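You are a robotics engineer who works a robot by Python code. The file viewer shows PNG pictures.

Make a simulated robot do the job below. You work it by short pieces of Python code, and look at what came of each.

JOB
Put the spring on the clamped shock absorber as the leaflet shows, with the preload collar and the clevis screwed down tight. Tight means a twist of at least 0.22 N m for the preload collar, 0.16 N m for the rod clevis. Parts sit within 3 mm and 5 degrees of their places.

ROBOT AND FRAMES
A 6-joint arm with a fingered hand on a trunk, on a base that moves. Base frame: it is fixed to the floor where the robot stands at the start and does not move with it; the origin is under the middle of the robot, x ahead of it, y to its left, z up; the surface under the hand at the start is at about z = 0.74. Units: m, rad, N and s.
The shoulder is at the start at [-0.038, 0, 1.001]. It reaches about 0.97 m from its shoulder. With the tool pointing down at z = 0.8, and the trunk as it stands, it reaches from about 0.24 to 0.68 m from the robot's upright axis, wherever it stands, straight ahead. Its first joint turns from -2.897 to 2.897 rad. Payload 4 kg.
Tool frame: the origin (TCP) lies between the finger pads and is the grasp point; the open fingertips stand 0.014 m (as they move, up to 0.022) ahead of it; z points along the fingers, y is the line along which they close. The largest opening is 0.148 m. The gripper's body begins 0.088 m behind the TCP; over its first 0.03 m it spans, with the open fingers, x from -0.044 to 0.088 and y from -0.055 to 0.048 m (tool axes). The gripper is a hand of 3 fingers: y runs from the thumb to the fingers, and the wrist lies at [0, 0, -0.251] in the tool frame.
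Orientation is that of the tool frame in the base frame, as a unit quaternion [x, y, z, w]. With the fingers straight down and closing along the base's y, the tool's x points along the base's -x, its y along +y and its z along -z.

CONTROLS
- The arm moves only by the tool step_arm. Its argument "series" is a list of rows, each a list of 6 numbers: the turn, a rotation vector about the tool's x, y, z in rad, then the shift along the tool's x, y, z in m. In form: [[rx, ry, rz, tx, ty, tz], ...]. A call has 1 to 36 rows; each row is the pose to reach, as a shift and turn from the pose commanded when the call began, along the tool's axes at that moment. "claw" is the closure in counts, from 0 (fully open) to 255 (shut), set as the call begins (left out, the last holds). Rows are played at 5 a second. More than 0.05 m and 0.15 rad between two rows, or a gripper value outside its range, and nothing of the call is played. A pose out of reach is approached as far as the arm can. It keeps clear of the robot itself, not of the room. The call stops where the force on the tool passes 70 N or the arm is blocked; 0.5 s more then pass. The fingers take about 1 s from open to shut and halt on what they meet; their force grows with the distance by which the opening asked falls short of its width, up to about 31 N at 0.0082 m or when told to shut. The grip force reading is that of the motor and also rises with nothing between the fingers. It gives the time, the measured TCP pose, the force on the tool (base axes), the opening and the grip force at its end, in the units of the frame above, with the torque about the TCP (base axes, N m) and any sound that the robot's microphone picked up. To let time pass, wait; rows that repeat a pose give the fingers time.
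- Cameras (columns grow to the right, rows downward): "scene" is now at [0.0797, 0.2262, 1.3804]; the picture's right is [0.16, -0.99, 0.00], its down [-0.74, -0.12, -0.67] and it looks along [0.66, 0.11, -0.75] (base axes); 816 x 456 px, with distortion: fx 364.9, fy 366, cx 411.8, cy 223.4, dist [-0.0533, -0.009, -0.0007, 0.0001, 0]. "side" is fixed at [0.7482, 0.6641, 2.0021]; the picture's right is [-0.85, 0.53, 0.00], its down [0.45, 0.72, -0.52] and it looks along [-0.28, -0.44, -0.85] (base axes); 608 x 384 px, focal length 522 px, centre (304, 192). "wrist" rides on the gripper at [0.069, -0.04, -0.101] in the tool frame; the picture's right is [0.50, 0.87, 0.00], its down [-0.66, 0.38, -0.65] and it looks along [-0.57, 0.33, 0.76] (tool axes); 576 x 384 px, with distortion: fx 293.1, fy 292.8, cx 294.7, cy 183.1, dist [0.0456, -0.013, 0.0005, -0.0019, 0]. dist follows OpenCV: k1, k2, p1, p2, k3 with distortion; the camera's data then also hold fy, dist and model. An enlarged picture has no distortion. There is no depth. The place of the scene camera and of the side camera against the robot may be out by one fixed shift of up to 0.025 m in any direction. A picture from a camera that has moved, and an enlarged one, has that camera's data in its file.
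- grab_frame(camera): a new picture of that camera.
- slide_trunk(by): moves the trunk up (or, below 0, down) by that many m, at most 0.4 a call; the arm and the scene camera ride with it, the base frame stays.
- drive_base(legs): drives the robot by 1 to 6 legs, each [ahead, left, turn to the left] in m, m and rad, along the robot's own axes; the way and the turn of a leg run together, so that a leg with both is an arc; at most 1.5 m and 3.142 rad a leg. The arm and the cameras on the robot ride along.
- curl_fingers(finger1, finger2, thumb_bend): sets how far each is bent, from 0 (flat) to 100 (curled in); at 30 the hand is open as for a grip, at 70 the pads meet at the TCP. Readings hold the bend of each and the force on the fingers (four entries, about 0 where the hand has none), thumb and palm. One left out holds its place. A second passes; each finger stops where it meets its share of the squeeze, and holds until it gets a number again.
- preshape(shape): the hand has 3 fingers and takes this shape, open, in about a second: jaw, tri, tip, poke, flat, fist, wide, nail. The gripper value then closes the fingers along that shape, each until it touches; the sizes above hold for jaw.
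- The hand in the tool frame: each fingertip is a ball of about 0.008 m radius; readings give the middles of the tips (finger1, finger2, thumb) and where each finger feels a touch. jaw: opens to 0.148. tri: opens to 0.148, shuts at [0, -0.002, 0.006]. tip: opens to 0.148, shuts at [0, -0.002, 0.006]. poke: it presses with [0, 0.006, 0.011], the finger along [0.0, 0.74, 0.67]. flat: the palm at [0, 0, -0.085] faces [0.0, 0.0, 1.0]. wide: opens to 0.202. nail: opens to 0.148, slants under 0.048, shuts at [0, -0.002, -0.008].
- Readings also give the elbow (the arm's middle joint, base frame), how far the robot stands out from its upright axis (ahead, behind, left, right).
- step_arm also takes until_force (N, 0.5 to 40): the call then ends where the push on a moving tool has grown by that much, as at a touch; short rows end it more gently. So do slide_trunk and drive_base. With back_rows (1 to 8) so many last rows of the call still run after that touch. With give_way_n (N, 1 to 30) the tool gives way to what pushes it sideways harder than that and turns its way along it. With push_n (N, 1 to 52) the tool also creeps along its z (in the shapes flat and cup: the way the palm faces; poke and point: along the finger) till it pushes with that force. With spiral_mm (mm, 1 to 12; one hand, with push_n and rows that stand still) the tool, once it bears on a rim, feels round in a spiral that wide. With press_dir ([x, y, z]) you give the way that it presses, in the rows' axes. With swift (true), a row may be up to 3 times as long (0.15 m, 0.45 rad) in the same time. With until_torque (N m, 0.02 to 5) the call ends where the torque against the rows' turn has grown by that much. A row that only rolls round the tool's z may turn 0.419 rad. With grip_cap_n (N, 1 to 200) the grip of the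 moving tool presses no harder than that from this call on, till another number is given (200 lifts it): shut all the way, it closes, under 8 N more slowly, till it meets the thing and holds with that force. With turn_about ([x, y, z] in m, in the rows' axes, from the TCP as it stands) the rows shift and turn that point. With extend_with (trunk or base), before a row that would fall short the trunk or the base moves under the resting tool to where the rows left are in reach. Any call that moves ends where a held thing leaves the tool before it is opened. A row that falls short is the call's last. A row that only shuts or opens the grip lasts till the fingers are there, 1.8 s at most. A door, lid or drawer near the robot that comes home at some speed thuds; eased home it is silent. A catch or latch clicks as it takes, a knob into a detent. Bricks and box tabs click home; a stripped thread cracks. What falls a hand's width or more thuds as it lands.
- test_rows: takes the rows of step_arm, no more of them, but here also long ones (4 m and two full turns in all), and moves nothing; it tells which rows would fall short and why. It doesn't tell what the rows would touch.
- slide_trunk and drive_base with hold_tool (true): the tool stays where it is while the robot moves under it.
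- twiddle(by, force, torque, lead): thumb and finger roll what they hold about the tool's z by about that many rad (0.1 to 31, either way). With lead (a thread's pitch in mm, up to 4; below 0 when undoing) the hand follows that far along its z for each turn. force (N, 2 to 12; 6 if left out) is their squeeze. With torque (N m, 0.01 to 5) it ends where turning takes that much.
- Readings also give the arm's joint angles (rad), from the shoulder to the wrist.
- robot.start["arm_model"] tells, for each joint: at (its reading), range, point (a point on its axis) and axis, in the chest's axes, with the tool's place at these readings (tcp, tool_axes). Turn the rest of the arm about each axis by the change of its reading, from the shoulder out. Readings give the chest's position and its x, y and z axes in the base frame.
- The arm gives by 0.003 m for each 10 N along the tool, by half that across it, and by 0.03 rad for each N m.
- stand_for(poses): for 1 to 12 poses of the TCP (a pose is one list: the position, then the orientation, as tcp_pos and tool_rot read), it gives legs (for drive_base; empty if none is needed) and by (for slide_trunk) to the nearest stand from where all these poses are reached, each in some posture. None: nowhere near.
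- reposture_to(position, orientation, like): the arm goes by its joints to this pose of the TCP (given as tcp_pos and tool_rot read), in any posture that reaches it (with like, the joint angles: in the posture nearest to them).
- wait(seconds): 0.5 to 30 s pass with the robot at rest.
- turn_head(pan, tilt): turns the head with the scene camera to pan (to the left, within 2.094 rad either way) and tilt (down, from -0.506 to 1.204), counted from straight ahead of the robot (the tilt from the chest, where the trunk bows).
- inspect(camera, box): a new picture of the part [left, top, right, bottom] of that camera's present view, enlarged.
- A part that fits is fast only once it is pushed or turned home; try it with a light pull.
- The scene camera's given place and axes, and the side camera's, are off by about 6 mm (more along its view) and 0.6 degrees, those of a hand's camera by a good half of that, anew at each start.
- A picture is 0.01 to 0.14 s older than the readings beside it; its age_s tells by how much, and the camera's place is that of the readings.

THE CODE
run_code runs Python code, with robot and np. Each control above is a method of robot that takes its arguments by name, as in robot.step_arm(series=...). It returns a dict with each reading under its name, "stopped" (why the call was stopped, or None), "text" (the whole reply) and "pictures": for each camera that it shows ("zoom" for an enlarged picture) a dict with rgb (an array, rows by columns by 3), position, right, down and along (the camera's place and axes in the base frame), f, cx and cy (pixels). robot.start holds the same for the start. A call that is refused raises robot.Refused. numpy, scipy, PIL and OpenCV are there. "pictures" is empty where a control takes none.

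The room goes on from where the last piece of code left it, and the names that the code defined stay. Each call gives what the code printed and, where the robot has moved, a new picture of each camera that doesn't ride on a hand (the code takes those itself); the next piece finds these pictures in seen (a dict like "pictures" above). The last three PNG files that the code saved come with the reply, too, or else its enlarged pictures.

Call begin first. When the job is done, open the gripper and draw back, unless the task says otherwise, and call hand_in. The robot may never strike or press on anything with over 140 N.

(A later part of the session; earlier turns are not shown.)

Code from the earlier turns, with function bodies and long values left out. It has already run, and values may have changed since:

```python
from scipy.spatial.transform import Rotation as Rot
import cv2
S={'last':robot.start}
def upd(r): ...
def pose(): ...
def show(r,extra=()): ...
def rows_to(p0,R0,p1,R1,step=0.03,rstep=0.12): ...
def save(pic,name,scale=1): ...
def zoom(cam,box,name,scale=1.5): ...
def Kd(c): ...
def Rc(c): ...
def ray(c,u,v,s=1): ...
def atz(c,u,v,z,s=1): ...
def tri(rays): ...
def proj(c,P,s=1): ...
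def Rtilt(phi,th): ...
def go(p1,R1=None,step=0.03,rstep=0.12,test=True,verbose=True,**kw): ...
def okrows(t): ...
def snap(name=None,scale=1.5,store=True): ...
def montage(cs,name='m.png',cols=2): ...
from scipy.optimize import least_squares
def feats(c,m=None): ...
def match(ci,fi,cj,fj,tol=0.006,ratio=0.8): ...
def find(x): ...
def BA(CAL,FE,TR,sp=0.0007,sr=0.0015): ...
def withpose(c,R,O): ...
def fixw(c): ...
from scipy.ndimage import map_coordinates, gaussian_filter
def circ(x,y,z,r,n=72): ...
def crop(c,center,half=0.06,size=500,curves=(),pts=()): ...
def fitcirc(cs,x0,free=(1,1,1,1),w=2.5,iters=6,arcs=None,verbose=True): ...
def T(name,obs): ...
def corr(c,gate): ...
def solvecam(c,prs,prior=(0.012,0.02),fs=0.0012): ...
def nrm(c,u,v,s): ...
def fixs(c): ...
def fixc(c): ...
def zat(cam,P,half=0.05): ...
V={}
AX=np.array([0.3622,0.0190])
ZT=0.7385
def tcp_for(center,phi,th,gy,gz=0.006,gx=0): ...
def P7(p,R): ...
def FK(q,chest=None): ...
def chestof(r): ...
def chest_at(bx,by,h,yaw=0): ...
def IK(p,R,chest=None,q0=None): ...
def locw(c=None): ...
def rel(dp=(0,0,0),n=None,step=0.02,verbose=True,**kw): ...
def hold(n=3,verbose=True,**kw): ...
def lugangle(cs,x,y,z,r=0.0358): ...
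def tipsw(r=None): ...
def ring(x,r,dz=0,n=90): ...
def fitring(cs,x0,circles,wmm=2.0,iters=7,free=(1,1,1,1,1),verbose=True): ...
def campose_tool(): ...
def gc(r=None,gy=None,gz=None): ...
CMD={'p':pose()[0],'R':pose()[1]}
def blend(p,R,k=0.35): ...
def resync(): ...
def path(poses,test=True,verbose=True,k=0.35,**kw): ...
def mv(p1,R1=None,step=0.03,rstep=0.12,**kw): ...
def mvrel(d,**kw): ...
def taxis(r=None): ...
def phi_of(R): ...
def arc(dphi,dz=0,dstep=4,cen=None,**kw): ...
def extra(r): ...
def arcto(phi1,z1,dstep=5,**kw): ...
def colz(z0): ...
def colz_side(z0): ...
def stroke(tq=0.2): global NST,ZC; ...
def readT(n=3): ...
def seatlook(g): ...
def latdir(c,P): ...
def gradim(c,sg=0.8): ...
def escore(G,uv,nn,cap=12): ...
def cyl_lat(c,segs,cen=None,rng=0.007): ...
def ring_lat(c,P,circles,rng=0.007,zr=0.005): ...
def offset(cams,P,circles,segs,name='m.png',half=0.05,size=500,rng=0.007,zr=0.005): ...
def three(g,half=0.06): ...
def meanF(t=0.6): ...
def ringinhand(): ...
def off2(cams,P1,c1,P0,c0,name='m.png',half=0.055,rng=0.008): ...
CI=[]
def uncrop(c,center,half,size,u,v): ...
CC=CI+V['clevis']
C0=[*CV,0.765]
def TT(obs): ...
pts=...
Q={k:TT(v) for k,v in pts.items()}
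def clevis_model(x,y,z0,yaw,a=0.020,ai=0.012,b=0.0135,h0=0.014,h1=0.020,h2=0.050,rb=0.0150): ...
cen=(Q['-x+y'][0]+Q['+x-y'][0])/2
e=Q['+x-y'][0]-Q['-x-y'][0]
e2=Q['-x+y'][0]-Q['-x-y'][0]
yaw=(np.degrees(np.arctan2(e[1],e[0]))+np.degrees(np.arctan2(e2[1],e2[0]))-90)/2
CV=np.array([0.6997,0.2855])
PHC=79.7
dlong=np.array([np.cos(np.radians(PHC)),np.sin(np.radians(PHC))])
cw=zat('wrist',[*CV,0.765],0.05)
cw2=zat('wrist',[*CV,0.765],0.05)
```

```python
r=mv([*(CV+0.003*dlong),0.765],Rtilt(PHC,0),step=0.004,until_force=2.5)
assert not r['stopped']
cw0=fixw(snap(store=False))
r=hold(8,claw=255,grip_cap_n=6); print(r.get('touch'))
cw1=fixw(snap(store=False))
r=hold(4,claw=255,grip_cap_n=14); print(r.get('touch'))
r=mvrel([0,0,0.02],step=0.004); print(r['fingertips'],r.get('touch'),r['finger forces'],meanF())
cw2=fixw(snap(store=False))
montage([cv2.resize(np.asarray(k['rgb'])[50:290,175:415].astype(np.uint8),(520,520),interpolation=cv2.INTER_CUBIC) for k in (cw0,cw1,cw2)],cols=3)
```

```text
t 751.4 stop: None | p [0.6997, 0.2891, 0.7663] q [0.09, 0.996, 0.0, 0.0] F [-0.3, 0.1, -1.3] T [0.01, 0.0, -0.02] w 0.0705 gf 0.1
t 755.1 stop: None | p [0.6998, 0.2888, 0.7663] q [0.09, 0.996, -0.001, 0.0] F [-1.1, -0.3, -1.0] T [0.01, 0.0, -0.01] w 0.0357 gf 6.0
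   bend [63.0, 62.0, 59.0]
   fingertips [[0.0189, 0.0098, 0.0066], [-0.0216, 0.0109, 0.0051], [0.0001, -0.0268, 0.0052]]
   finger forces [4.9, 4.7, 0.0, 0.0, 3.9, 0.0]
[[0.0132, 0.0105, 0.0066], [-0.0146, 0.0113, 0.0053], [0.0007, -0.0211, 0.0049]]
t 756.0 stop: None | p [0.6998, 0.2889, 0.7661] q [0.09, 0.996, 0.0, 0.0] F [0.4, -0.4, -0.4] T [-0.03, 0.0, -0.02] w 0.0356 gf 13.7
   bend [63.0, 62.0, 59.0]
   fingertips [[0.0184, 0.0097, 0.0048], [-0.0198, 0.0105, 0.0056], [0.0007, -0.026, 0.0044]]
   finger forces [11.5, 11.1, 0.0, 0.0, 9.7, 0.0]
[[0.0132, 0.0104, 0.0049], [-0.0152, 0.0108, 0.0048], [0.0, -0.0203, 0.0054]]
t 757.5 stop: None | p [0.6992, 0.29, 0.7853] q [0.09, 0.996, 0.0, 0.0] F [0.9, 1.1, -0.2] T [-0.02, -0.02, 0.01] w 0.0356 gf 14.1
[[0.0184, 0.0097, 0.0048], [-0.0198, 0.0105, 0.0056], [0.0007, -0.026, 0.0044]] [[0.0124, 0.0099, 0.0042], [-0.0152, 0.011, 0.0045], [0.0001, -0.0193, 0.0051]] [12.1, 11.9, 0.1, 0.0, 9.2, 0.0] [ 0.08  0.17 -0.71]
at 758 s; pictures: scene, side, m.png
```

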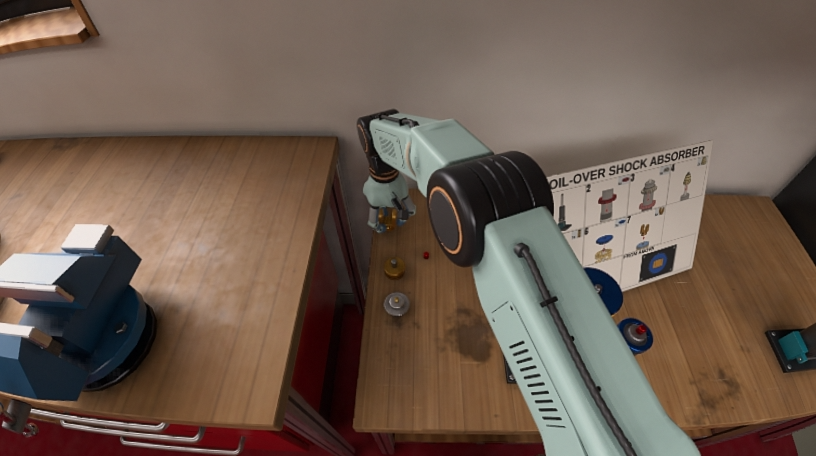

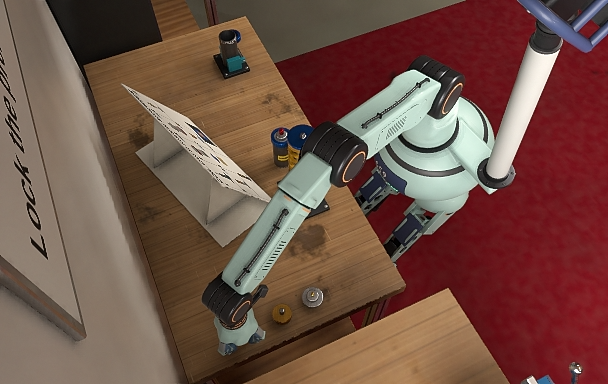

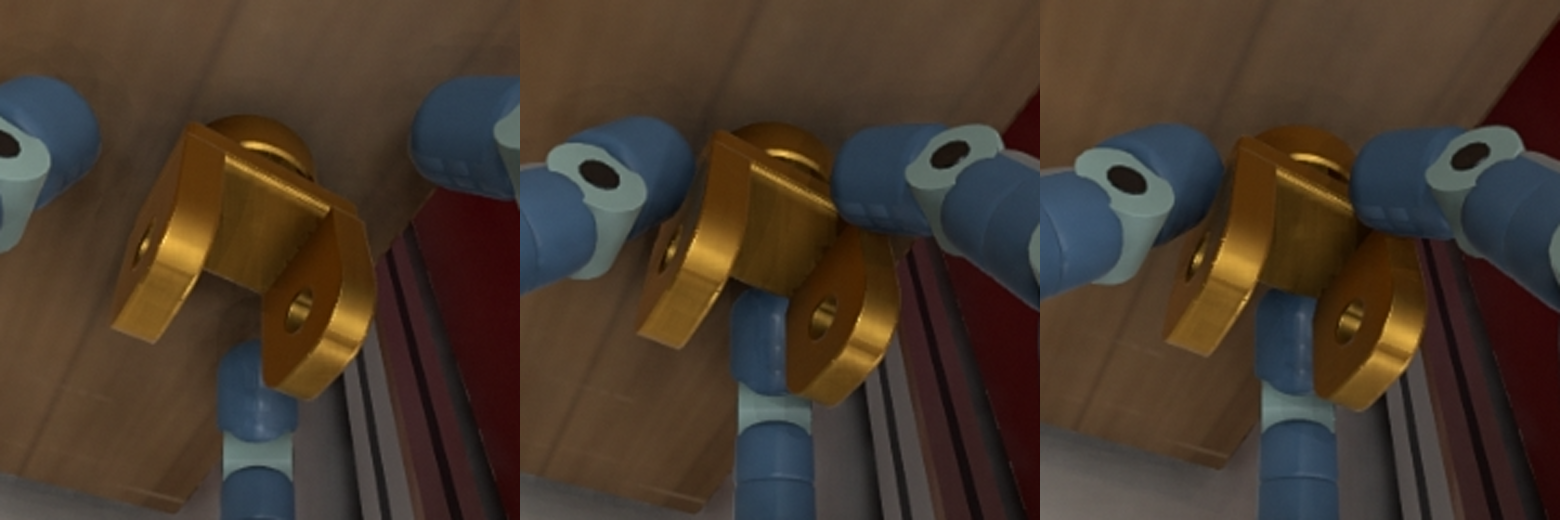

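```python
mv([0.68,0.27,0.90],Rtilt(PHC,0),step=0.02)
mv([0.52,0.19,1.10],Rtilt(PHC,0),step=0.025)
upd(robot.turn_head(pan=-0.6,tilt=0.85))
mv([*AX,1.10],Rtilt(PHC,0),step=0.025); print(S['last']['joint angles'],S['last']['finger forces'])
mv([*AX,1.066],Rtilt(PHC,0),step=0.006); p,R=pose()
P=np.r_[AX,p[2]-0.027]
cams=[zat('wrist',P,0.05),zat('scene',P,0.05),zat('side',P,0.05)]
montage([crop(k,P,0.045,600,clevis_model(p[0],p[1],P[2],PHC-90,rb=0.0158)+[circ(*AX,1.015,0.0356,30)]) for k in cams],cols=3)
```

```text
t 759.8 stop: None | p [0.6798, 0.2687, 0.8985] q [0.09, 0.996, 0.0, 0.0] F [0.1, -0.2, -1.0] T [0.0, 0.02, 0.01] w 0.0352 gf 13.8
t 762.4 stop: None | p [0.5189, 0.1889, 1.0992] q [0.09, 0.996, 0.0, 0.0] F [0.1, -0.4, -0.5] T [0.01, 0.01, -0.04] w 0.0335 gf 13.9
t 766.2 stop: None | p [0.3629, 0.0187, 1.0994] q [0.09, 0.996, 0.001, 0.001] F [0.2, 0.4, -0.8] T [0.0, 0.03, -0.03] w 0.034 gf 14.0
[0.264, -0.295, 0.0, 2.086, 0.052, 1.185, -1.674] [14.8, 14.4, 0.1, 0.0, 5.0, 0.0]
t 767.7 stop: None | p [0.3629, 0.0175, 1.0649] q [0.09, 0.996, 0.0, 0.0] F [0.8, 0.2, -1.2] T [0.02, -0.04, -0.03] w 0.034 gf 14.1
at 768 s; pictures: scene, side, m.png
```

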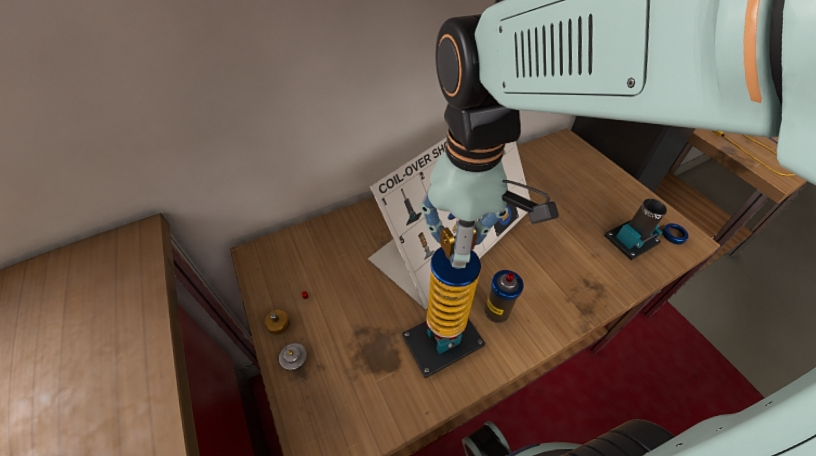

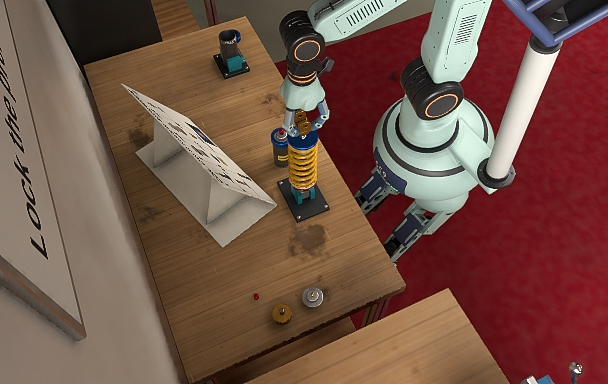

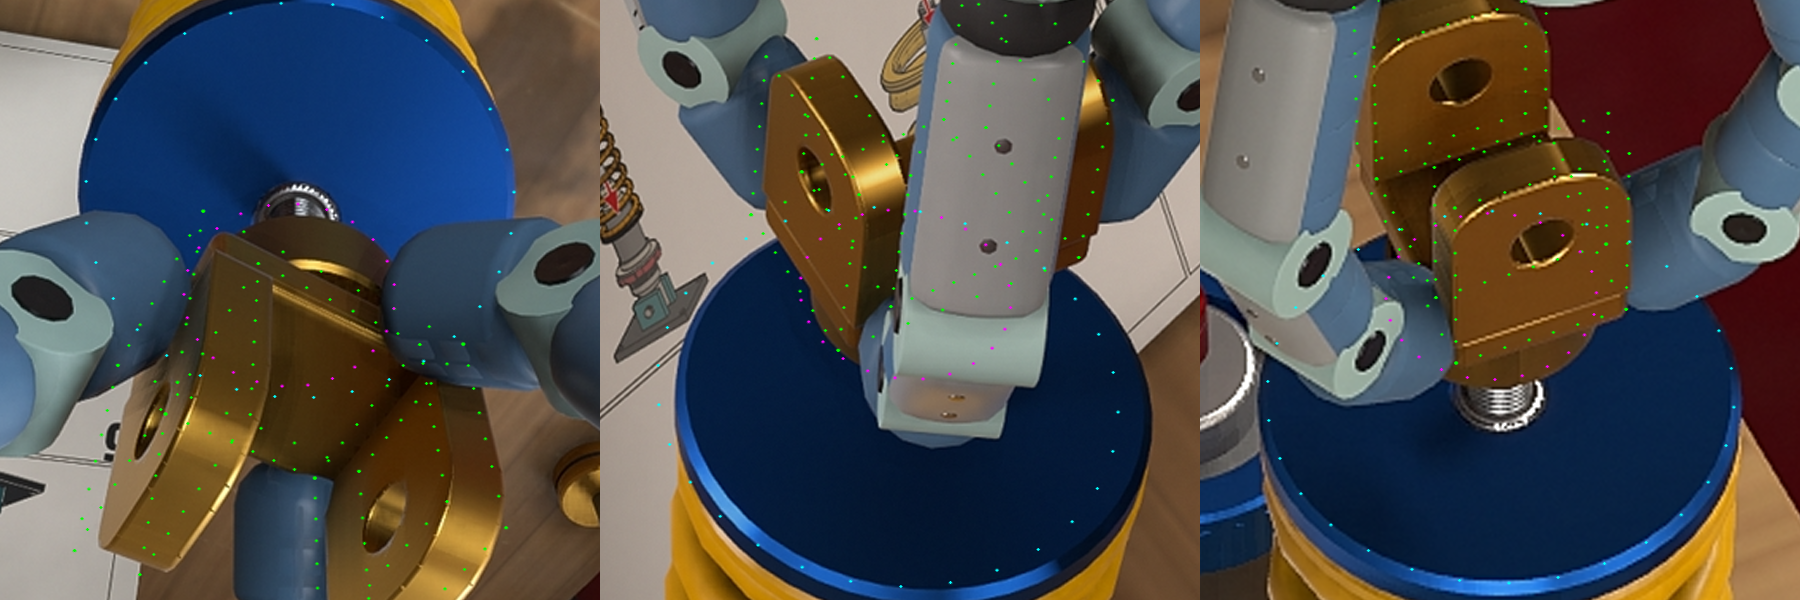

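```python
CP=dict(a=0.020,ai=0.012,b=0.0135,h0=0.014,h1=0.020,h2=0.050,rb=0.0158,rc=0.008,hh=0.039,rh=0.0045,hb=0.0115)
def cl_edges(a,ai,b,h0,h1,h2,rb,rc,hh,rh,hb):
    L=[]
    def seg(p,q,n=14): L.append(np.linspace(p,q,n))
    t=np.linspace(0,np.pi/2,8); u=np.linspace(0,2*np.pi,24)
    for sy in (-1,1):
        for yy,hl in ((sy*a,h0),(sy*ai,h1)):
            for sx in (-1,1):
                seg([sx*b,yy,hl+0.001],[sx*b,yy,h2-rc]); L.append(np.c_[sx*(b-rc+rc*np.cos(t)),np.full(8,yy),h2-rc+rc*np.sin(t)])
            seg([-b+rc,yy,h2],[b-rc,yy,h2],6); seg([-b,yy,hl],[b,yy,hl]); L.append(np.c_[rh*np.cos(u),np.full(24,yy),hh+rh*np.sin(u)])
        seg([sy*b,-a,h0],[sy*b,a,h0],20); seg([sy*b,-ai,h1],[sy*b,ai,h1])
    u=np.linspace(0,2*np.pi,48); L.append(np.c_[rb*np.cos(u),rb*np.sin(u),np.full(48,0.0008)])
    return np.vstack(L),np.vstack([np.gradient(l,axis=0) for l in L])
def cl_inside(X,a,ai,b,h0,h1,h2,rb,rc,m=0.0004,**k):
    x,y,z=np.abs(X[...,0]),np.abs(X[...,1]),X[...,2]
    ear=(y>ai+m)&(y<a-m)&(x<b-m)&(z>h0+m)&(z<h2-m)&~((x>b-rc)&(z>h2-rc)&(np.hypot(x-b+rc,z-h2+rc)>rc-m))
    return ear|((y<a-m)&(x<b-m)&(z>h0+m)&(z<h1-m))|((np.hypot(x,y)<rb-m)&(z>m)&(z<h0))
def clR(x): return Rot.from_rotvec([x[3],x[4],0])*Rot.from_euler('z',x[5])
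def fitclevis(cs,x0,free=(1,1,1,1,1,1),par=None,fitpar=(),ws=(2.0,1.5,1,1,0.7,0.5,0.5),shifts=False,verbose=True):
    par=dict(par or CP); x=np.array(x0,float); free=np.array(free,bool); sh=np.zeros((len(cs),2))
    for w in ws:
        E_,T_=cl_edges(**par); R=clR(x); obs=[]
        for ic,c in enumerate(cs):
            im=np.asarray(c['rgb']).astype(float); o=R.inv().apply(np.array(c['position'])-x[:3]); d=o-E_; d/=np.linalg.norm(d,axis=1)[:,None]
            vis=~cl_inside(E_[:,None]+d[:,None]*np.arange(0.0005,0.07,0.0005)[None,:,None],**par).any(1)
            W=R.apply(E_)+x[:3]; sc_=np.linalg.norm(o)/c['f']; uv=proj(c,W)+sh[ic]/sc_; t=proj(c,W+R.apply(T_)*0.1)-proj(c,W); nn=np.c_[t[:,1],-t[:,0]]; nn/=np.linalg.norm(nn,axis=1)[:,None]+1e-9
            ww=max(1.2,w*1e-3/sc_); ss=np.arange(-ww-0.8,ww+0.81,0.1); Q=uv[:,None]+nn[:,None]*ss[None,:,None]
            pr=np.stack([map_coordinates(im[:,:,k],[Q[...,1],Q[...,0]],order=1,mode='nearest') for k in range(3)],-1)
            g=np.linalg.norm(pr[:,16:]-pr[:,:-16],axis=2); sm=ss[8:-8]; k=g.argmax(1)
            gold=((pr[...,0]>1.25*pr[...,1]-5)&(pr[...,0]>2.3*pr[...,2])&(pr[...,0]>25)).mean(1)>0.25
            ok=vis&gold&(k>0)&(k<len(sm)-1)&(g.max(1)>5)
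            obs.append((c,ok,uv+nn*sm[k][:,None],nn,sc_))
        nf=free.sum()
        def res(y):
            z=x.copy(); z[free]=y[:nf]; pp=dict(par); pp.update(zip(fitpar,y[nf:nf+len(fitpar)])); W=clR(z).apply(cl_edges(**pp)[0])+z[:3]
            s2=y[nf+len(fitpar):].reshape(-1,2) if shifts else sh
            return np.concatenate([(((proj(c,W)+s2[i]/s_-q)*nn).sum(1)*s_*1000)[ok] for i,(c,ok,q,nn,s_) in enumerate(obs)]+([s2.ravel()*300] if shifts else []))
        y0=np.r_[x[free],[par[k] for k in fitpar],sh.ravel() if shifts else []]
        s=least_squares(res,y0,loss='cauchy',f_scale=0.25,x_scale=np.r_[np.array([1e-3]*3+[.03]*3)[free],[1e-3]*(len(y0)-nf)])
        x[free]=s.x[:nf]; par.update(zip(fitpar,s.x[nf:nf+len(fitpar)]))
        if shifts: sh=s.x[nf+len(fitpar):].reshape(-1,2)
    if verbose: print('clevis',x[:3],'tilt',np.degrees(x[3:5]).round(1),'yaw+90',(np.degrees(x[5])+90).round(1),'n',len(s.fun),'med',np.median(np.abs(s.fun)).round(3),(sh*1000).round(1).tolist() if shifts else '')
    return x,par,[ob[1] for ob in obs]
xt,par,_=fitclevis(CI+V['clevis'],[*CV,ZT,0,0,np.radians(PHC-90)],free=(1,1,0,0,0,1),fitpar=('a','ai','b','h0','h1','h2','rb','rc','hh','rh'),shifts=True,ws=(1.5,1.5,1,1,.7,.7,.5,.5)); print({k:round(v,4) for k,v in par.items()}); CP=par
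x0=[p[0]+0.0005,p[1]+0.002,P[2],0,0,np.radians(PHC-90)]
xs=[]
for k in ([cams[0]],[cams[2]],[cams[0],cams[2]]):
    x,_,ok=fitclevis(k,x0,shifts=len(k)>1,free=(1,1,0,1,1,1) if k[0] is cams[2] else (1,)*6); xs.append(x)
def drawcl(c,x,size=600,half=0.04):
    E_,_=cl_edges(**CP); R=clR(x); o=R.inv().apply(np.array(c['position'])-x[:3]); d=o-E_; d/=np.linalg.norm(d,axis=1)[:,None]
    vis=~cl_inside(E_[:,None]+d[:,None]*np.arange(0.0005,0.07,0.0005)[None,:,None],**CP).any(1)
    return crop(c,x[:3]+[0,0,0.018],half,size,[R.apply(E_[vis])+x[:3]])
montage([drawcl(cams[0],xs[0]),drawcl(cams[2],xs[1])])
```

```text
clevis [0.7002 0.2859 0.7385] tilt [0. 0.] yaw+90 79.5 n 1299 med 0.121 [[0.2, -1.4], [-0.2, -2.3], [-0.5, 0.3], [-0.3, -0.9], [1.7, 0.7]]
{'a': np.float64(0.0199), 'ai': np.float64(0.012), 'b': np.float64(0.0139), 'h0': np.float64(0.0153), 'h1': np.float64(0.0208), 'h2': np.float64(0.0514), 'rb': np.float64(0.0159), 'rc': np.float64(0.0075), 'hh': np.float64(0.0385), 'rh': np.float64(0.0048), 'hb': 0.0115}
clevis [0.3636 0.0199 1.0373] tilt [0.1 1.7] yaw+90 80.0 n 152 med 0.114 
clevis [0.3637 0.0196 1.0379] tilt [0.3 0.5] yaw+90 79.5 n 191 med 0.118 
clevis [0.3668 0.0196 1.0393] tilt [0.2 0.5] yaw+90 79.6 n 351 med 0.112 [[1.4, -3.7], [2.7, -0.5]]
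at 768 s; pictures: m.png
```

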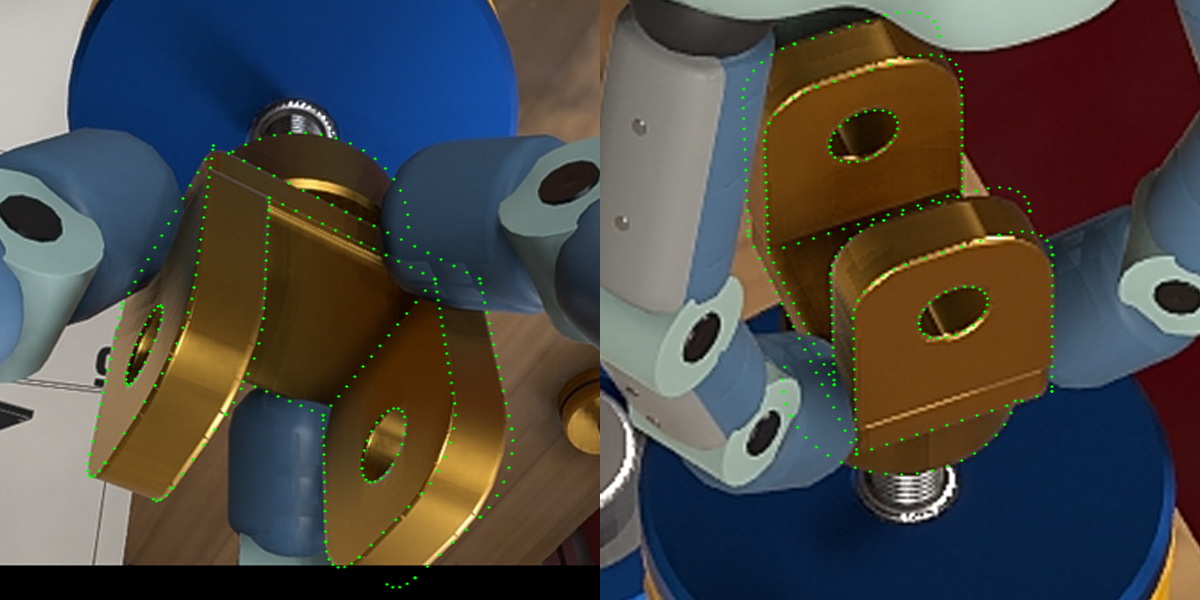

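```python
def cl_offset(x0):
    cams=[zat('wrist',np.r_[AX,x0[2]],0.05),zat('side',np.r_[AX,x0[2]],0.05)]; A=[];b=[];ims=[]
    for c in cams:
        x,_,_=fitclevis([c],x0,free=(1,1,0,0,0,1)); l,d=latdir(c,x[:3])
        s0,dz=ring_lat(c,np.r_[AX,1.015],[(0.0356,0,(-0.3,1))],0.004,0.003)
        s1=(x[:2]-AX)@l[:2]; print('  lat',l[:2].round(2),'ref %.4f part %.4f rel %.4f'%(s0,s1,s1-s0)); A.append(l[:2]); b.append(s1-s0); ims.append(drawcl(c,x))
    o=np.linalg.solve(np.array(A),np.array(b)); print('offset',o); montage(ims); return o
print(S['last']['finger forces'])
o=cl_offset([0.3636,0.0198,1.0378,0,0,np.radians(-10.3)])
```

```text
[14.8, 14.5, 0.0, 0.0, 5.0, 0.0]
clevis [0.3645 0.0197 1.0378] tilt [0. 0.] yaw+90 79.7 n 146 med 0.12 
  lat [ 0.34 -0.94] ref 0.0006 part 0.0001 rel -0.0005
clevis [0.3639 0.0193 1.0378] tilt [0. 0.] yaw+90 79.4 n 192 med 0.125 
  lat [-0.85  0.53] ref -0.0003 part -0.0013 rel -0.0010
offset [0.002  0.0012]
at 768 s; pictures: m.png
```

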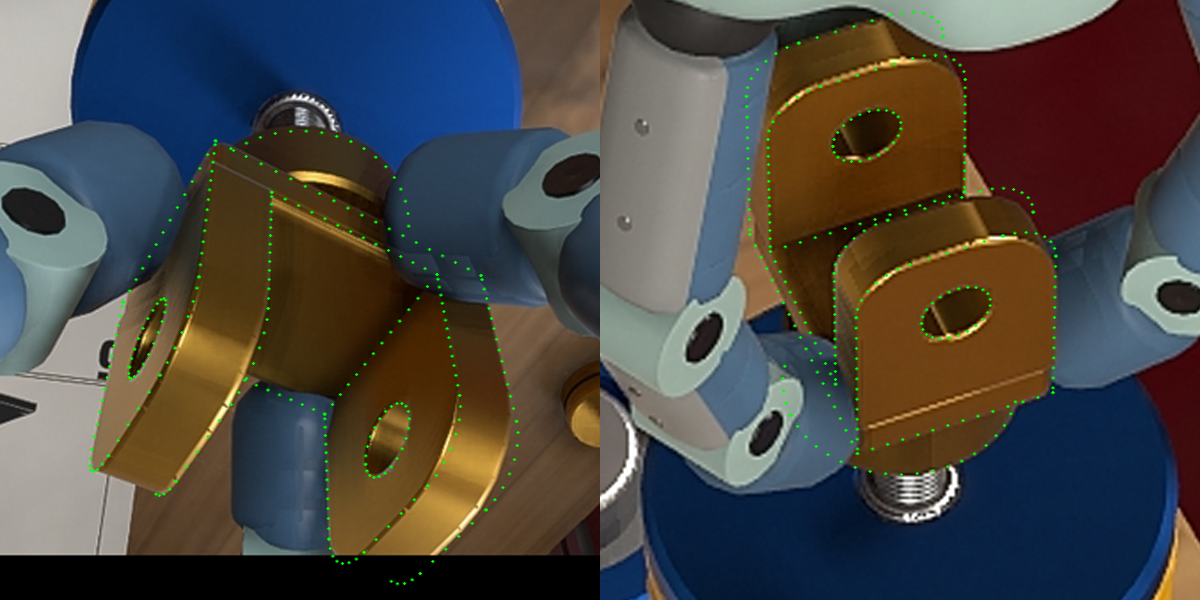

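```python
mvrel([-0.0016,-0.0008,-0.007],step=0.002,k=0); p,R=pose()
o=cl_offset([*AX,p[2]-0.0272,0,0,np.radians(-10.3)])
if np.linalg.norm(o)<0.002:
    mvrel([-o[0]*0.7,-o[1]*0.7,-0.001],k=0,verbose=False)
    r=mvrel([0,0,-0.014],step=0.0007,until_force=2.5,k=0); print(meanF(),r['finger forces'],r['fingertips'],extra(r))
    p,R=pose(); cams=[zat('wrist',np.r_[AX,1.03],0.05),zat('side',np.r_[AX,1.03],0.05)]
    xs=[fitclevis([c],[*AX,p[2]-0.0272,0,0,np.radians(-10.3)],free=(0,0,1,1,1,1))[0] for c in cams]
    montage([drawcl(c,x) for c,x in zip(cams,xs)],'m2.png')
```

```text
t 769.0 stop: None | p [0.3605, 0.0182, 1.0577] q [0.09, 0.996, 0.0, 0.0] F [0.2, 0.0, -0.2] T [0.01, -0.01, 0.01] w 0.0345 gf 14.8
clevis [0.3607 0.02   1.0305] tilt [0. 0.] yaw+90 80.1 n 161 med 0.141 
  lat [ 0.34 -0.94] ref 0.0016 part -0.0015 rel -0.0031
clevis [0.3624 0.0192 1.0305] tilt [0. 0.] yaw+90 79.7 n 184 med 0.118 
  lat [-0.85  0.53] ref -0.0002 part -0.0001 rel 0.0001
offset [0.0024 0.0042]
at 769 s; pictures: scene, side, m.png
```

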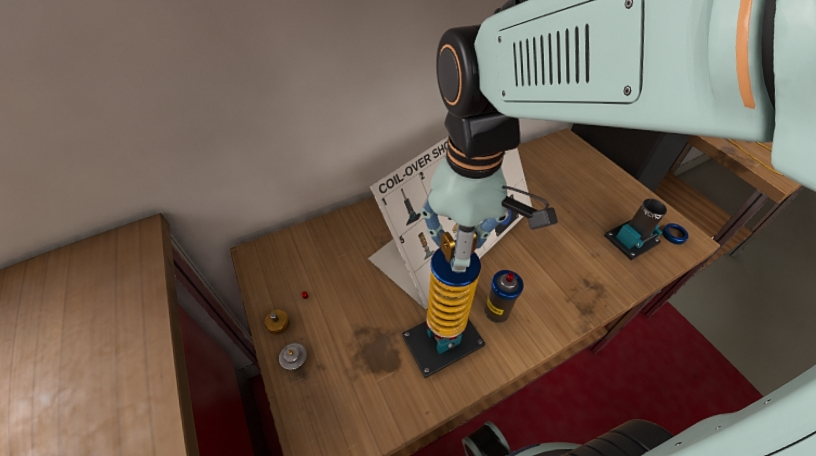

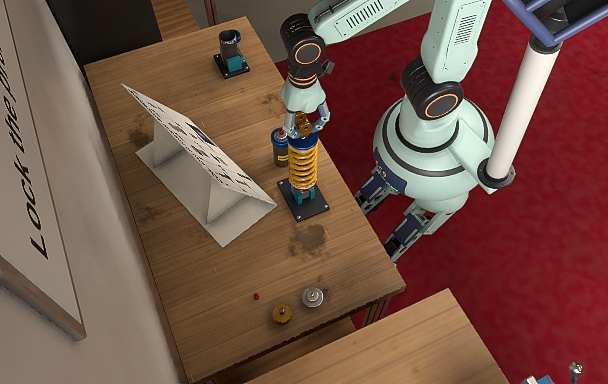

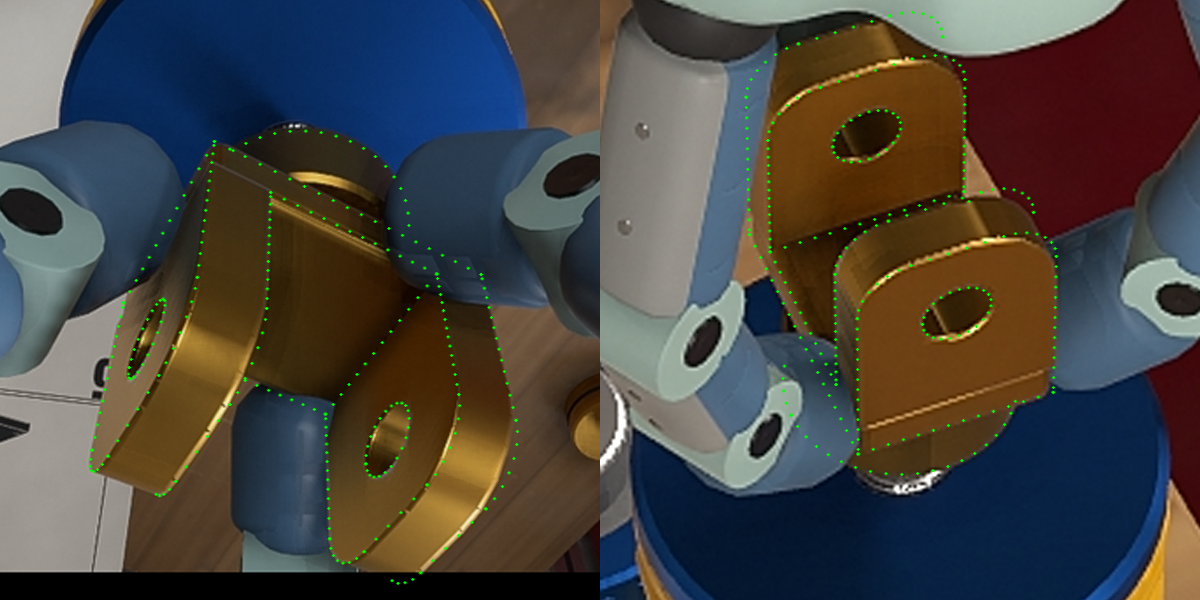

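```python
def both(c,z0,size=650):
    x,_,_=fitclevis([c],[*AX,z0,0,0,np.radians(phi_of(pose()[1])-90)],free=(1,1,0,0,0,1),ws=(2.5,2,1.5,1,1,.7,.5,.5))
    xr=fitring([c],[*AX,1.0148,0,0],[(0.0352,0,(-0.2,1))],wmm=2.5,free=(1,1,0,0,0))
    l,d=latdir(c,AX); print('   rel lat %.4f along %.4f'%((x[:2]-xr[:2])@l[:2],(x[:2]-xr[:2])@d[:2]),l[:2].round(2))
    zz=np.linspace(1.0,1.075,30)
    im=crop(c,np.r_[AX,z0],0.045,size,[np.c_[np.full(30,xr[0]),np.full(30,xr[1]),zz],np.c_[np.full(30,x[0]),np.full(30,x[1]),zz],ring(xr,0.0352,0,40),circ(x[0],x[1],z0,0.0159,30),circ(xr[0],xr[1],1.015,0.007,16)])
    return x,xr,im
cw=zat('wrist',np.r_[AX,1.03],0.055); cb=zat('side',np.r_[AX,1.03],0.05); ca=zat('scene',np.r_[AX,1.03],0.06)
res=[both(c,1.0305) for c in (cw,cb,ca)]
montage([q[2] for q in res],cols=3)
```

```text
clevis [0.3607 0.02   1.0305] tilt [0. 0.] yaw+90 80.0 n 159 med 0.137 
ring [0.3566 0.0174 1.0148] tilt deg [0. 0.] n 47 med mm 0.107
   rel lat -0.0012 along 0.0047 [ 0.32 -0.95]
clevis [0.3624 0.0192 1.0305] tilt [0. 0.] yaw+90 79.7 n 185 med 0.118 
ring [0.3623 0.0188 1.0148] tilt deg [0. 0.] n 45 med mm 0.09
   rel lat 0.0001 along -0.0004 [-0.85  0.53]
clevis [0.3667 0.0162 1.0305] tilt [0. 0.] yaw+90 90.5 n 47 med 0.15 
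ring [0.3591 0.0161 1.0148] tilt deg [0. 0.] n 40 med mm 0.053
   rel lat -0.0056 along 0.0051 [-0.72 -0.69]
at 769 s; pictures: m.png
```

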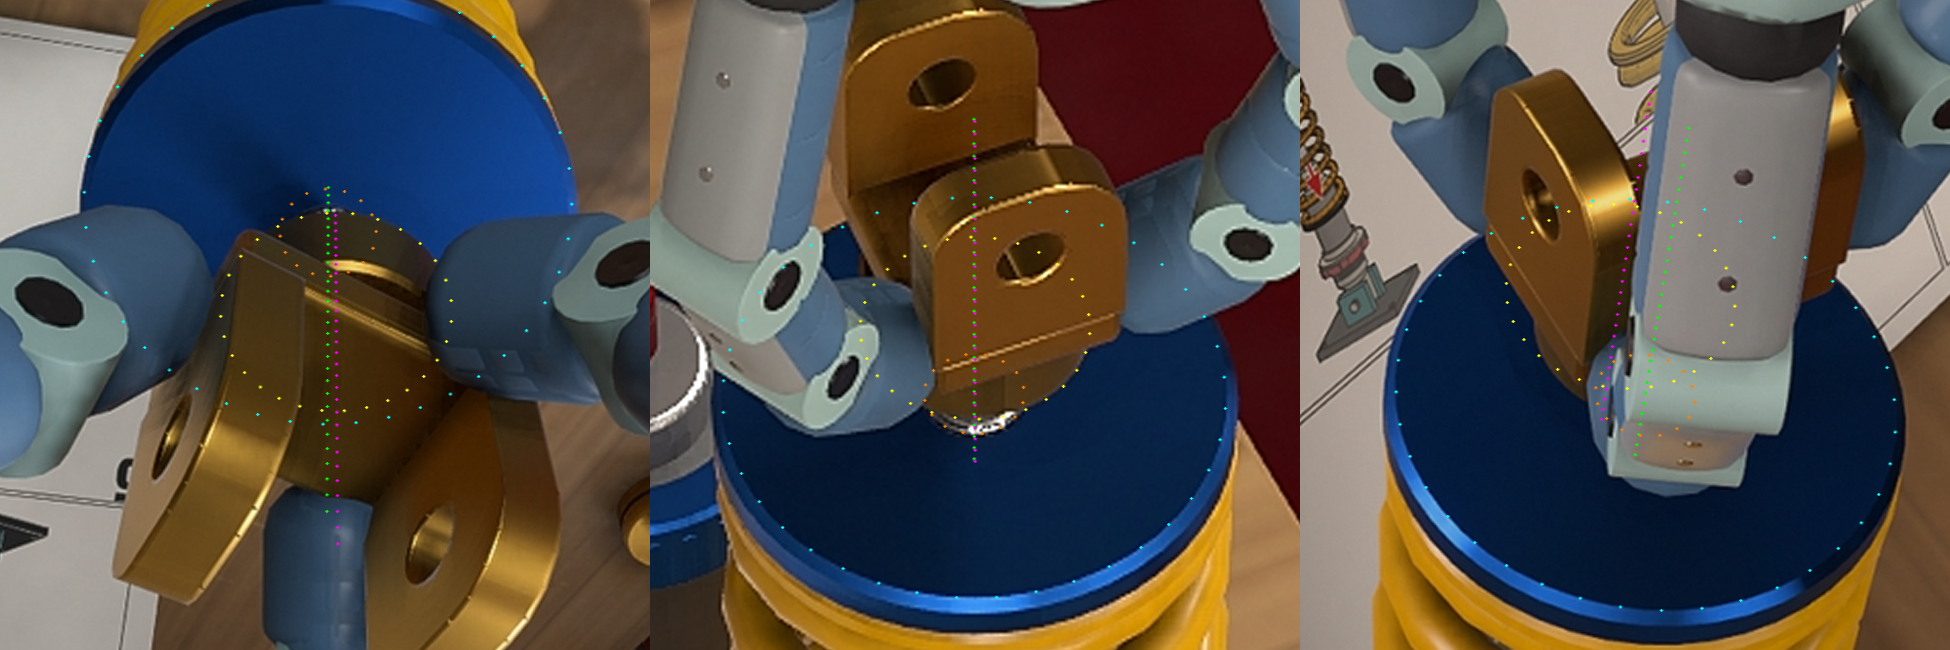

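```python
mvrel([-0.0006,-0.001,0.003],k=0,verbose=False)
r=arc(-48,dstep=5,k=0); p,R=pose(); print(r['finger forces'])
def meas2(z0):
    cw=zat('wrist',np.r_[AX,z0],0.055); cb=zat('side',np.r_[AX,z0],0.05); A=[];b=[];ims=[]
    for c in (cw,cb):
        x,xr,im=both(c,z0); l,d=latdir(c,AX); A.append(l[:2]); b.append((x[:2]-xr[:2])@l[:2]); ims.append(im)
    montage(ims); o=np.linalg.solve(np.array(A),np.array(b)); print('offset',o); return o
o=meas2(p[2]-0.0272)
```

```text
t 771.9 stop: None | p [0.3606, 0.0181, 1.0616] q [0.486, 0.874, 0.0, 0.001] F [0.0, 0.8, -0.1] T [-0.02, -0.03, 0.02] w 0.0348 gf 13.9
[15.1, 14.7, 0.0, 0.1, 4.4, 0.0]
clevis [0.3612 0.0183 1.0344] tilt [0. 0.] yaw+90 32.4 n 166 med 0.15 
ring [0.362  0.019  1.0148] tilt deg [0. 0.] n 42 med mm 0.056
   rel lat 0.0010 along -0.0004 [-0.46 -0.89]
clevis [0.3617 0.0181 1.0344] tilt [0. 0.] yaw+90 32.5 n 162 med 0.127 
ring [0.3623 0.0188 1.0148] tilt deg [0. 0.] n 44 med mm 0.068
   rel lat 0.0001 along 0.0009 [-0.85  0.53]
offset [-0.0006 -0.0008]
at 772 s; pictures: scene, side, m.png
```

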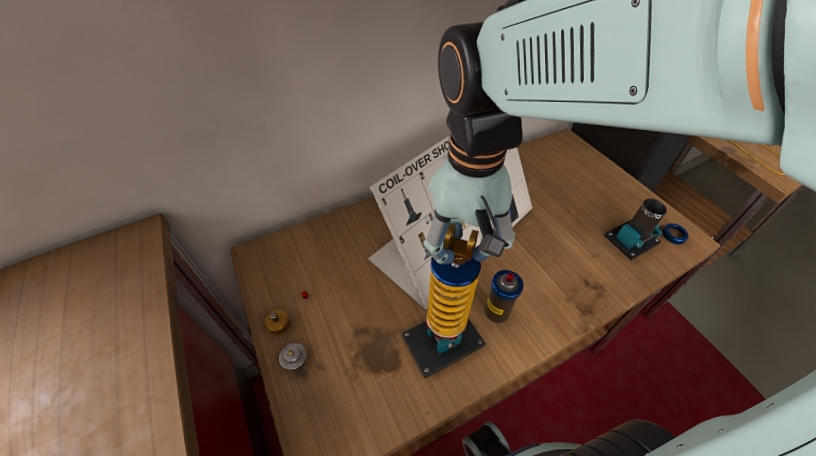

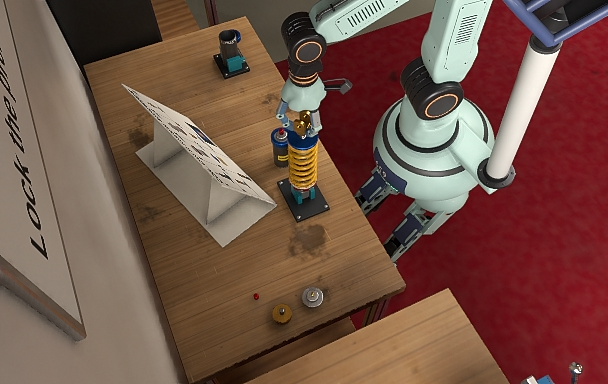

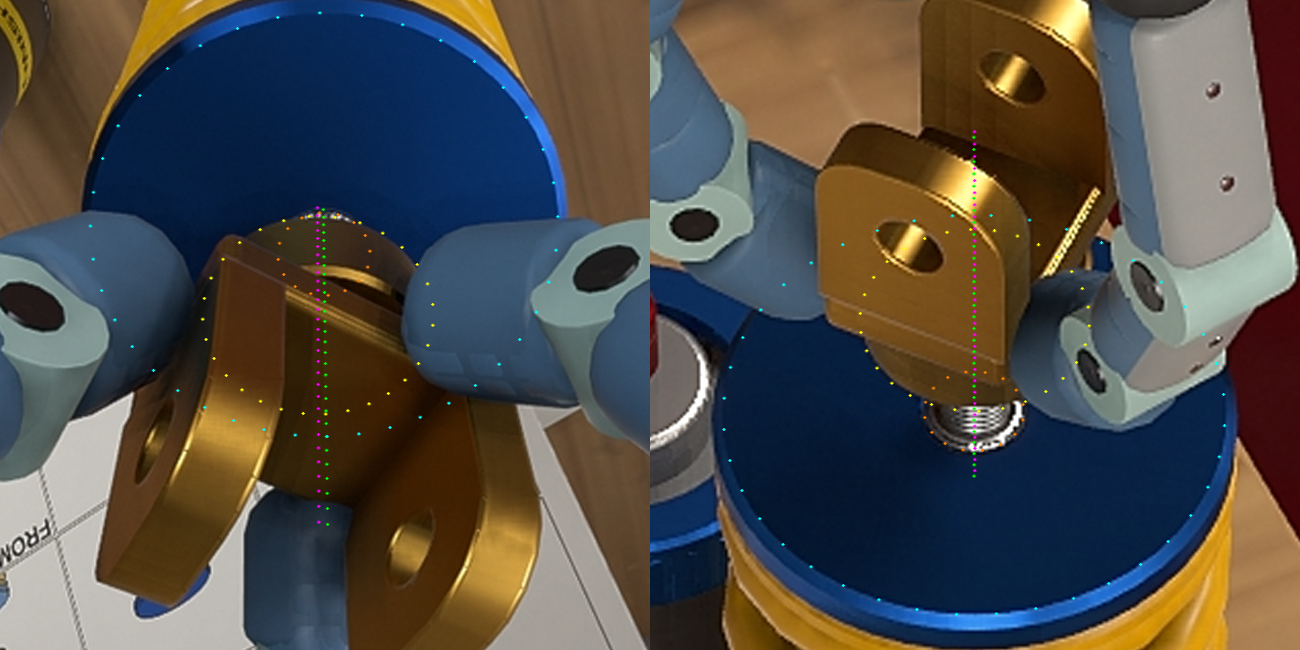

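```python
mvrel([0.0005,0.0007,-0.004],step=0.002,k=0,verbose=False)
r=mvrel([0,0,-0.013],step=0.0006,until_force=2.5,k=0); print(meanF(),r['finger forces'],r['fingertips'],extra(r))
p,R=pose(); o=meas2(p[2]-0.0272)
cb=zat('side',np.r_[AX,1.03],0.05); x=fitclevis([cb],[*AX,p[2]-0.0272,0,0,np.radians(phi_of(R)-90)],free=(0,0,1,1,1,1))[0]
```

```text
t 776.1 stop: stopped in row 14: the force on the tool changed by as much as was asked; the commanded pose now lies on the row's line, as far along as the tool got | p [0.3598, 0.0178, 1.0496] q [0.485, 0.875, -0.001, 0.001] F [1.5, -1.2, -2.2] T [-0.03, -0.02, -0.04] w 0.0346 gf 14.3
[ 1.03 -0.7  -2.3 ] [14.4, 15.3, 0.1, 0.0, 3.9, 0.0] [[0.0184, 0.0109, 0.0049], [-0.0201, 0.0126, 0.0047], [0.0001, -0.0242, 0.0042]] {'stopped in row 14': "the force on the tool changed by as much as was asked; the commanded pose now lies on the row's line, as far along as the tool got"}
clevis [0.3612 0.0193 1.0224] tilt [0. 0.] yaw+90 33.3 n 150 med 0.1 
ring [0.3617 0.0193 1.0148] tilt deg [0. 0.] n 40 med mm 0.056
   rel lat 0.0002 along -0.0004 [-0.46 -0.89]
clevis [0.3621 0.0187 1.0224] tilt [0. 0.] yaw+90 33.2 n 176 med 0.124 
ring [0.3623 0.0188 1.0148] tilt deg [0. 0.] n 44 med mm 0.059
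   rel lat 0.0001 along 0.0002 [-0.85  0.53]
offset [-0.0002 -0.0002]
clevis [0.3622 0.019  1.0219] tilt [ 0.9 -0.3] yaw+90 33.3 n 155 med 0.087
at 777 s; pictures: scene, side, m.png
```

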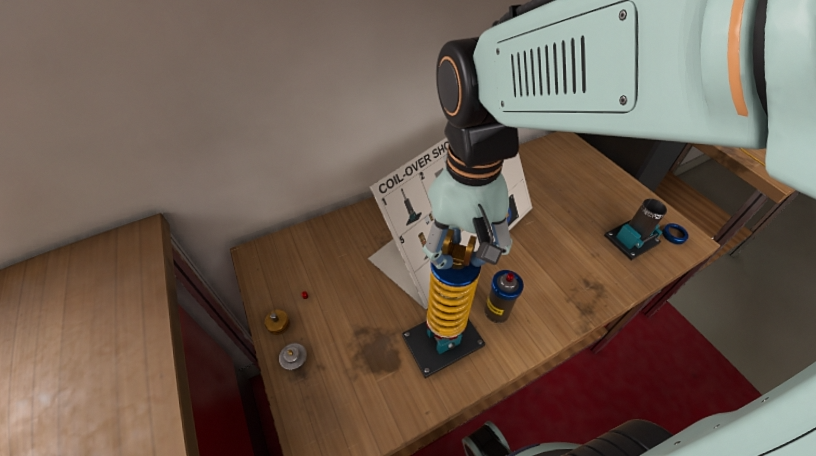

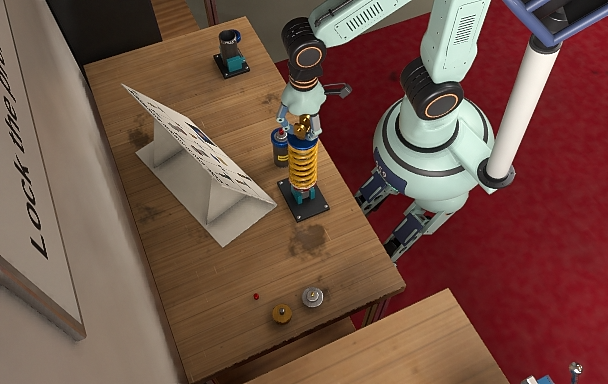

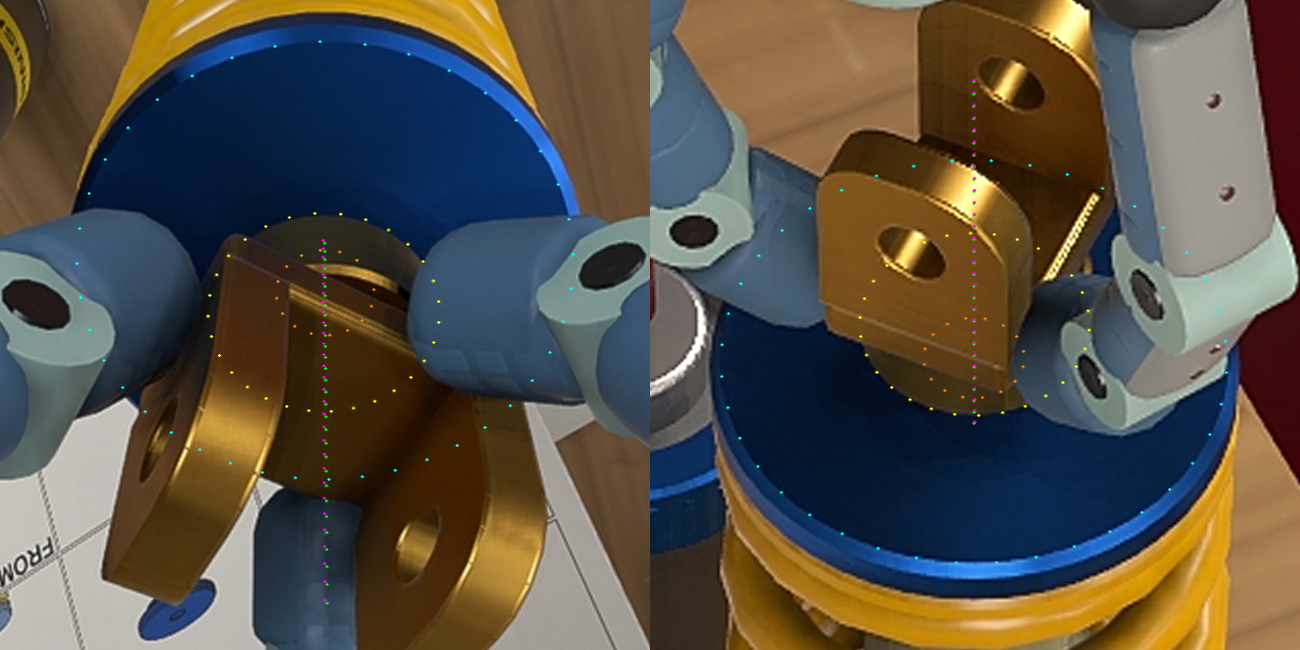

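```python
CMD['p'][:2]=[0.3601,0.0183]
for k in range(3):
    r=arc(-60,dz=-0.0005 if k==0 else -0.00023,dstep=6,k=0,until_torque=0.12,verbose=False)
    print('phi',phi_of(pose()[1]).round(1),'Tax',taxis(),r['tcp_pos'],r['ft_force'],r['finger forces'],r['fingertips'],r['joint angles'][-1],extra(r))
    if r['stopped']: break
def clz(z0,ph):
    cb=fixs(robot.inspect(camera='side',box=[272,100,336,164])['pictures']['zoom'])
    x=fitclevis([cb],[*AX,z0,0,0,np.radians(ph-90)],free=(0,0,1,0,0,1),ws=(2,1.5,1,.7,.5,.5),verbose=False)[0]
    return x,cb
x,cb=clz(1.0213,phi_of(pose()[1])); print(x[2],np.degrees(x[5])+90)
cw=zat('wrist',np.r_[AX,1.03],0.05)
montage([drawcl(cw,x),drawcl(cb,x)])
```

```text
phi -28.2 Tax 0.03 [0.3606, 0.0209, 1.049] [1.9, -2.0, -0.2] [14.6, 14.7, 0.0, 0.1, 3.4, 0.0] [[0.0184, 0.0109, 0.0049], [-0.0194, 0.0141, 0.0052], [0.0002, -0.0239, 0.004]] 0.229 {}
phi -88.3 Tax 0.028 [0.3636, 0.0216, 1.0488] [3.4, -2.5, -0.1] [16.0, 13.3, 0.1, 0.0, 3.3, 0.1] [[0.0179, 0.0116, 0.0054], [-0.0194, 0.0141, 0.0052], [0.0006, -0.0229, 0.0048]] 1.274 {}
phi -148.2 Tax 0.044 [0.3632, 0.0191, 1.0492] [1.7, -5.7, -1.7] [16.7, 13.0, 0.1, 0.0, 3.6, 0.1] [[0.0185, 0.0111, 0.006], [-0.0184, 0.0134, 0.0046], [-0.0006, -0.0238, 0.0049]] 2.316 {}
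1.022022267057248 -145.48643778932995
at 784 s; pictures: scene, side, m.png
```

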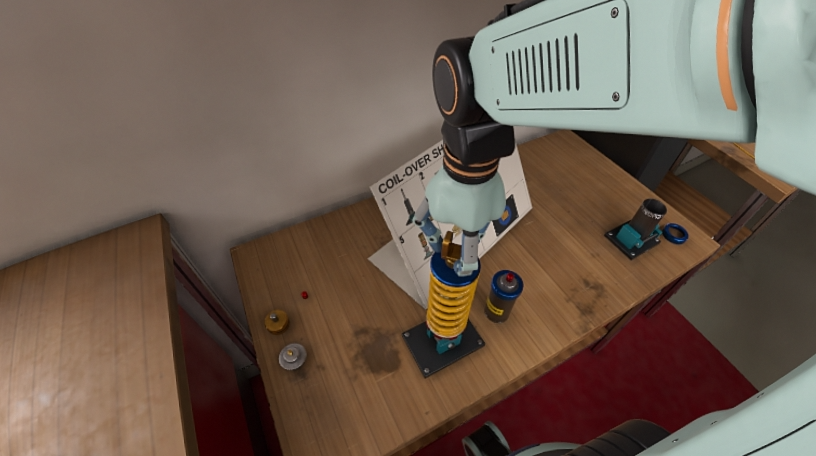

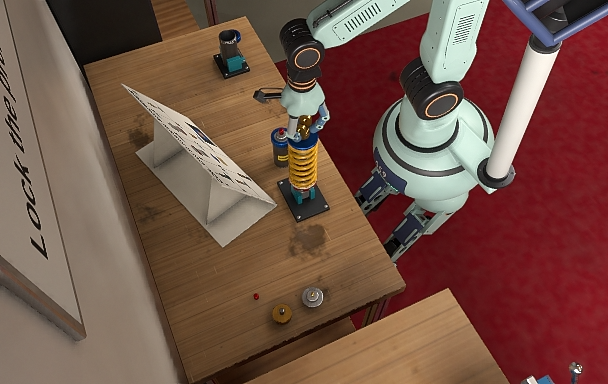

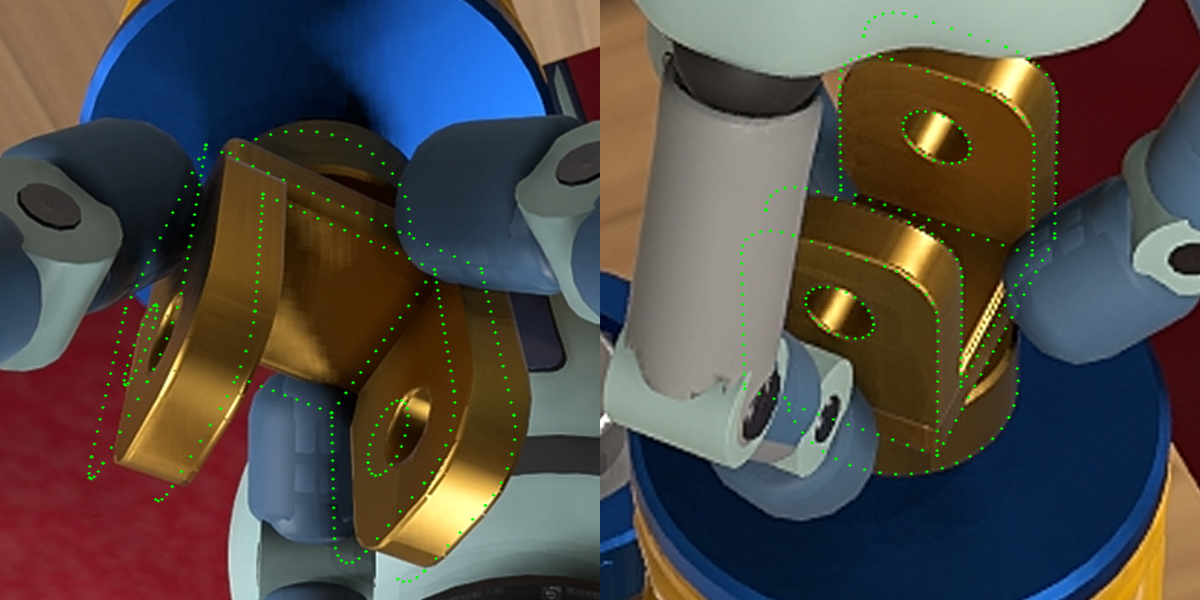

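```python
for i in range(3):
    f=meanF(); print(f,pose()[0])
    if np.linalg.norm(f[:2])<1.0: break
    mvrel([*(f[:2]*0.00035),0],k=0,verbose=False)
pend=CMD['p'].copy(); print('cmd end',pend)
f0=meanF(); mvrel([0,0,0.001],k=0,verbose=False); f1=meanF(); mvrel([0,0,-0.001],k=0,verbose=False); print('pull',f0,f1)
```

```text
[ 0.76 -5.11 -2.11] [0.3632 0.0191 1.0492]
[ 0.17 -2.44 -2.41] [0.3632 0.0186 1.0493]
[-0.39 -1.09 -0.76] [0.364  0.0187 1.0483]
cmd end [0.3645 0.0167 1.0486]
pull [ 0.56  0.86 -2.58] [ 0.84  1.23 -2.38]
at 789 s; pictures: scene, side
```

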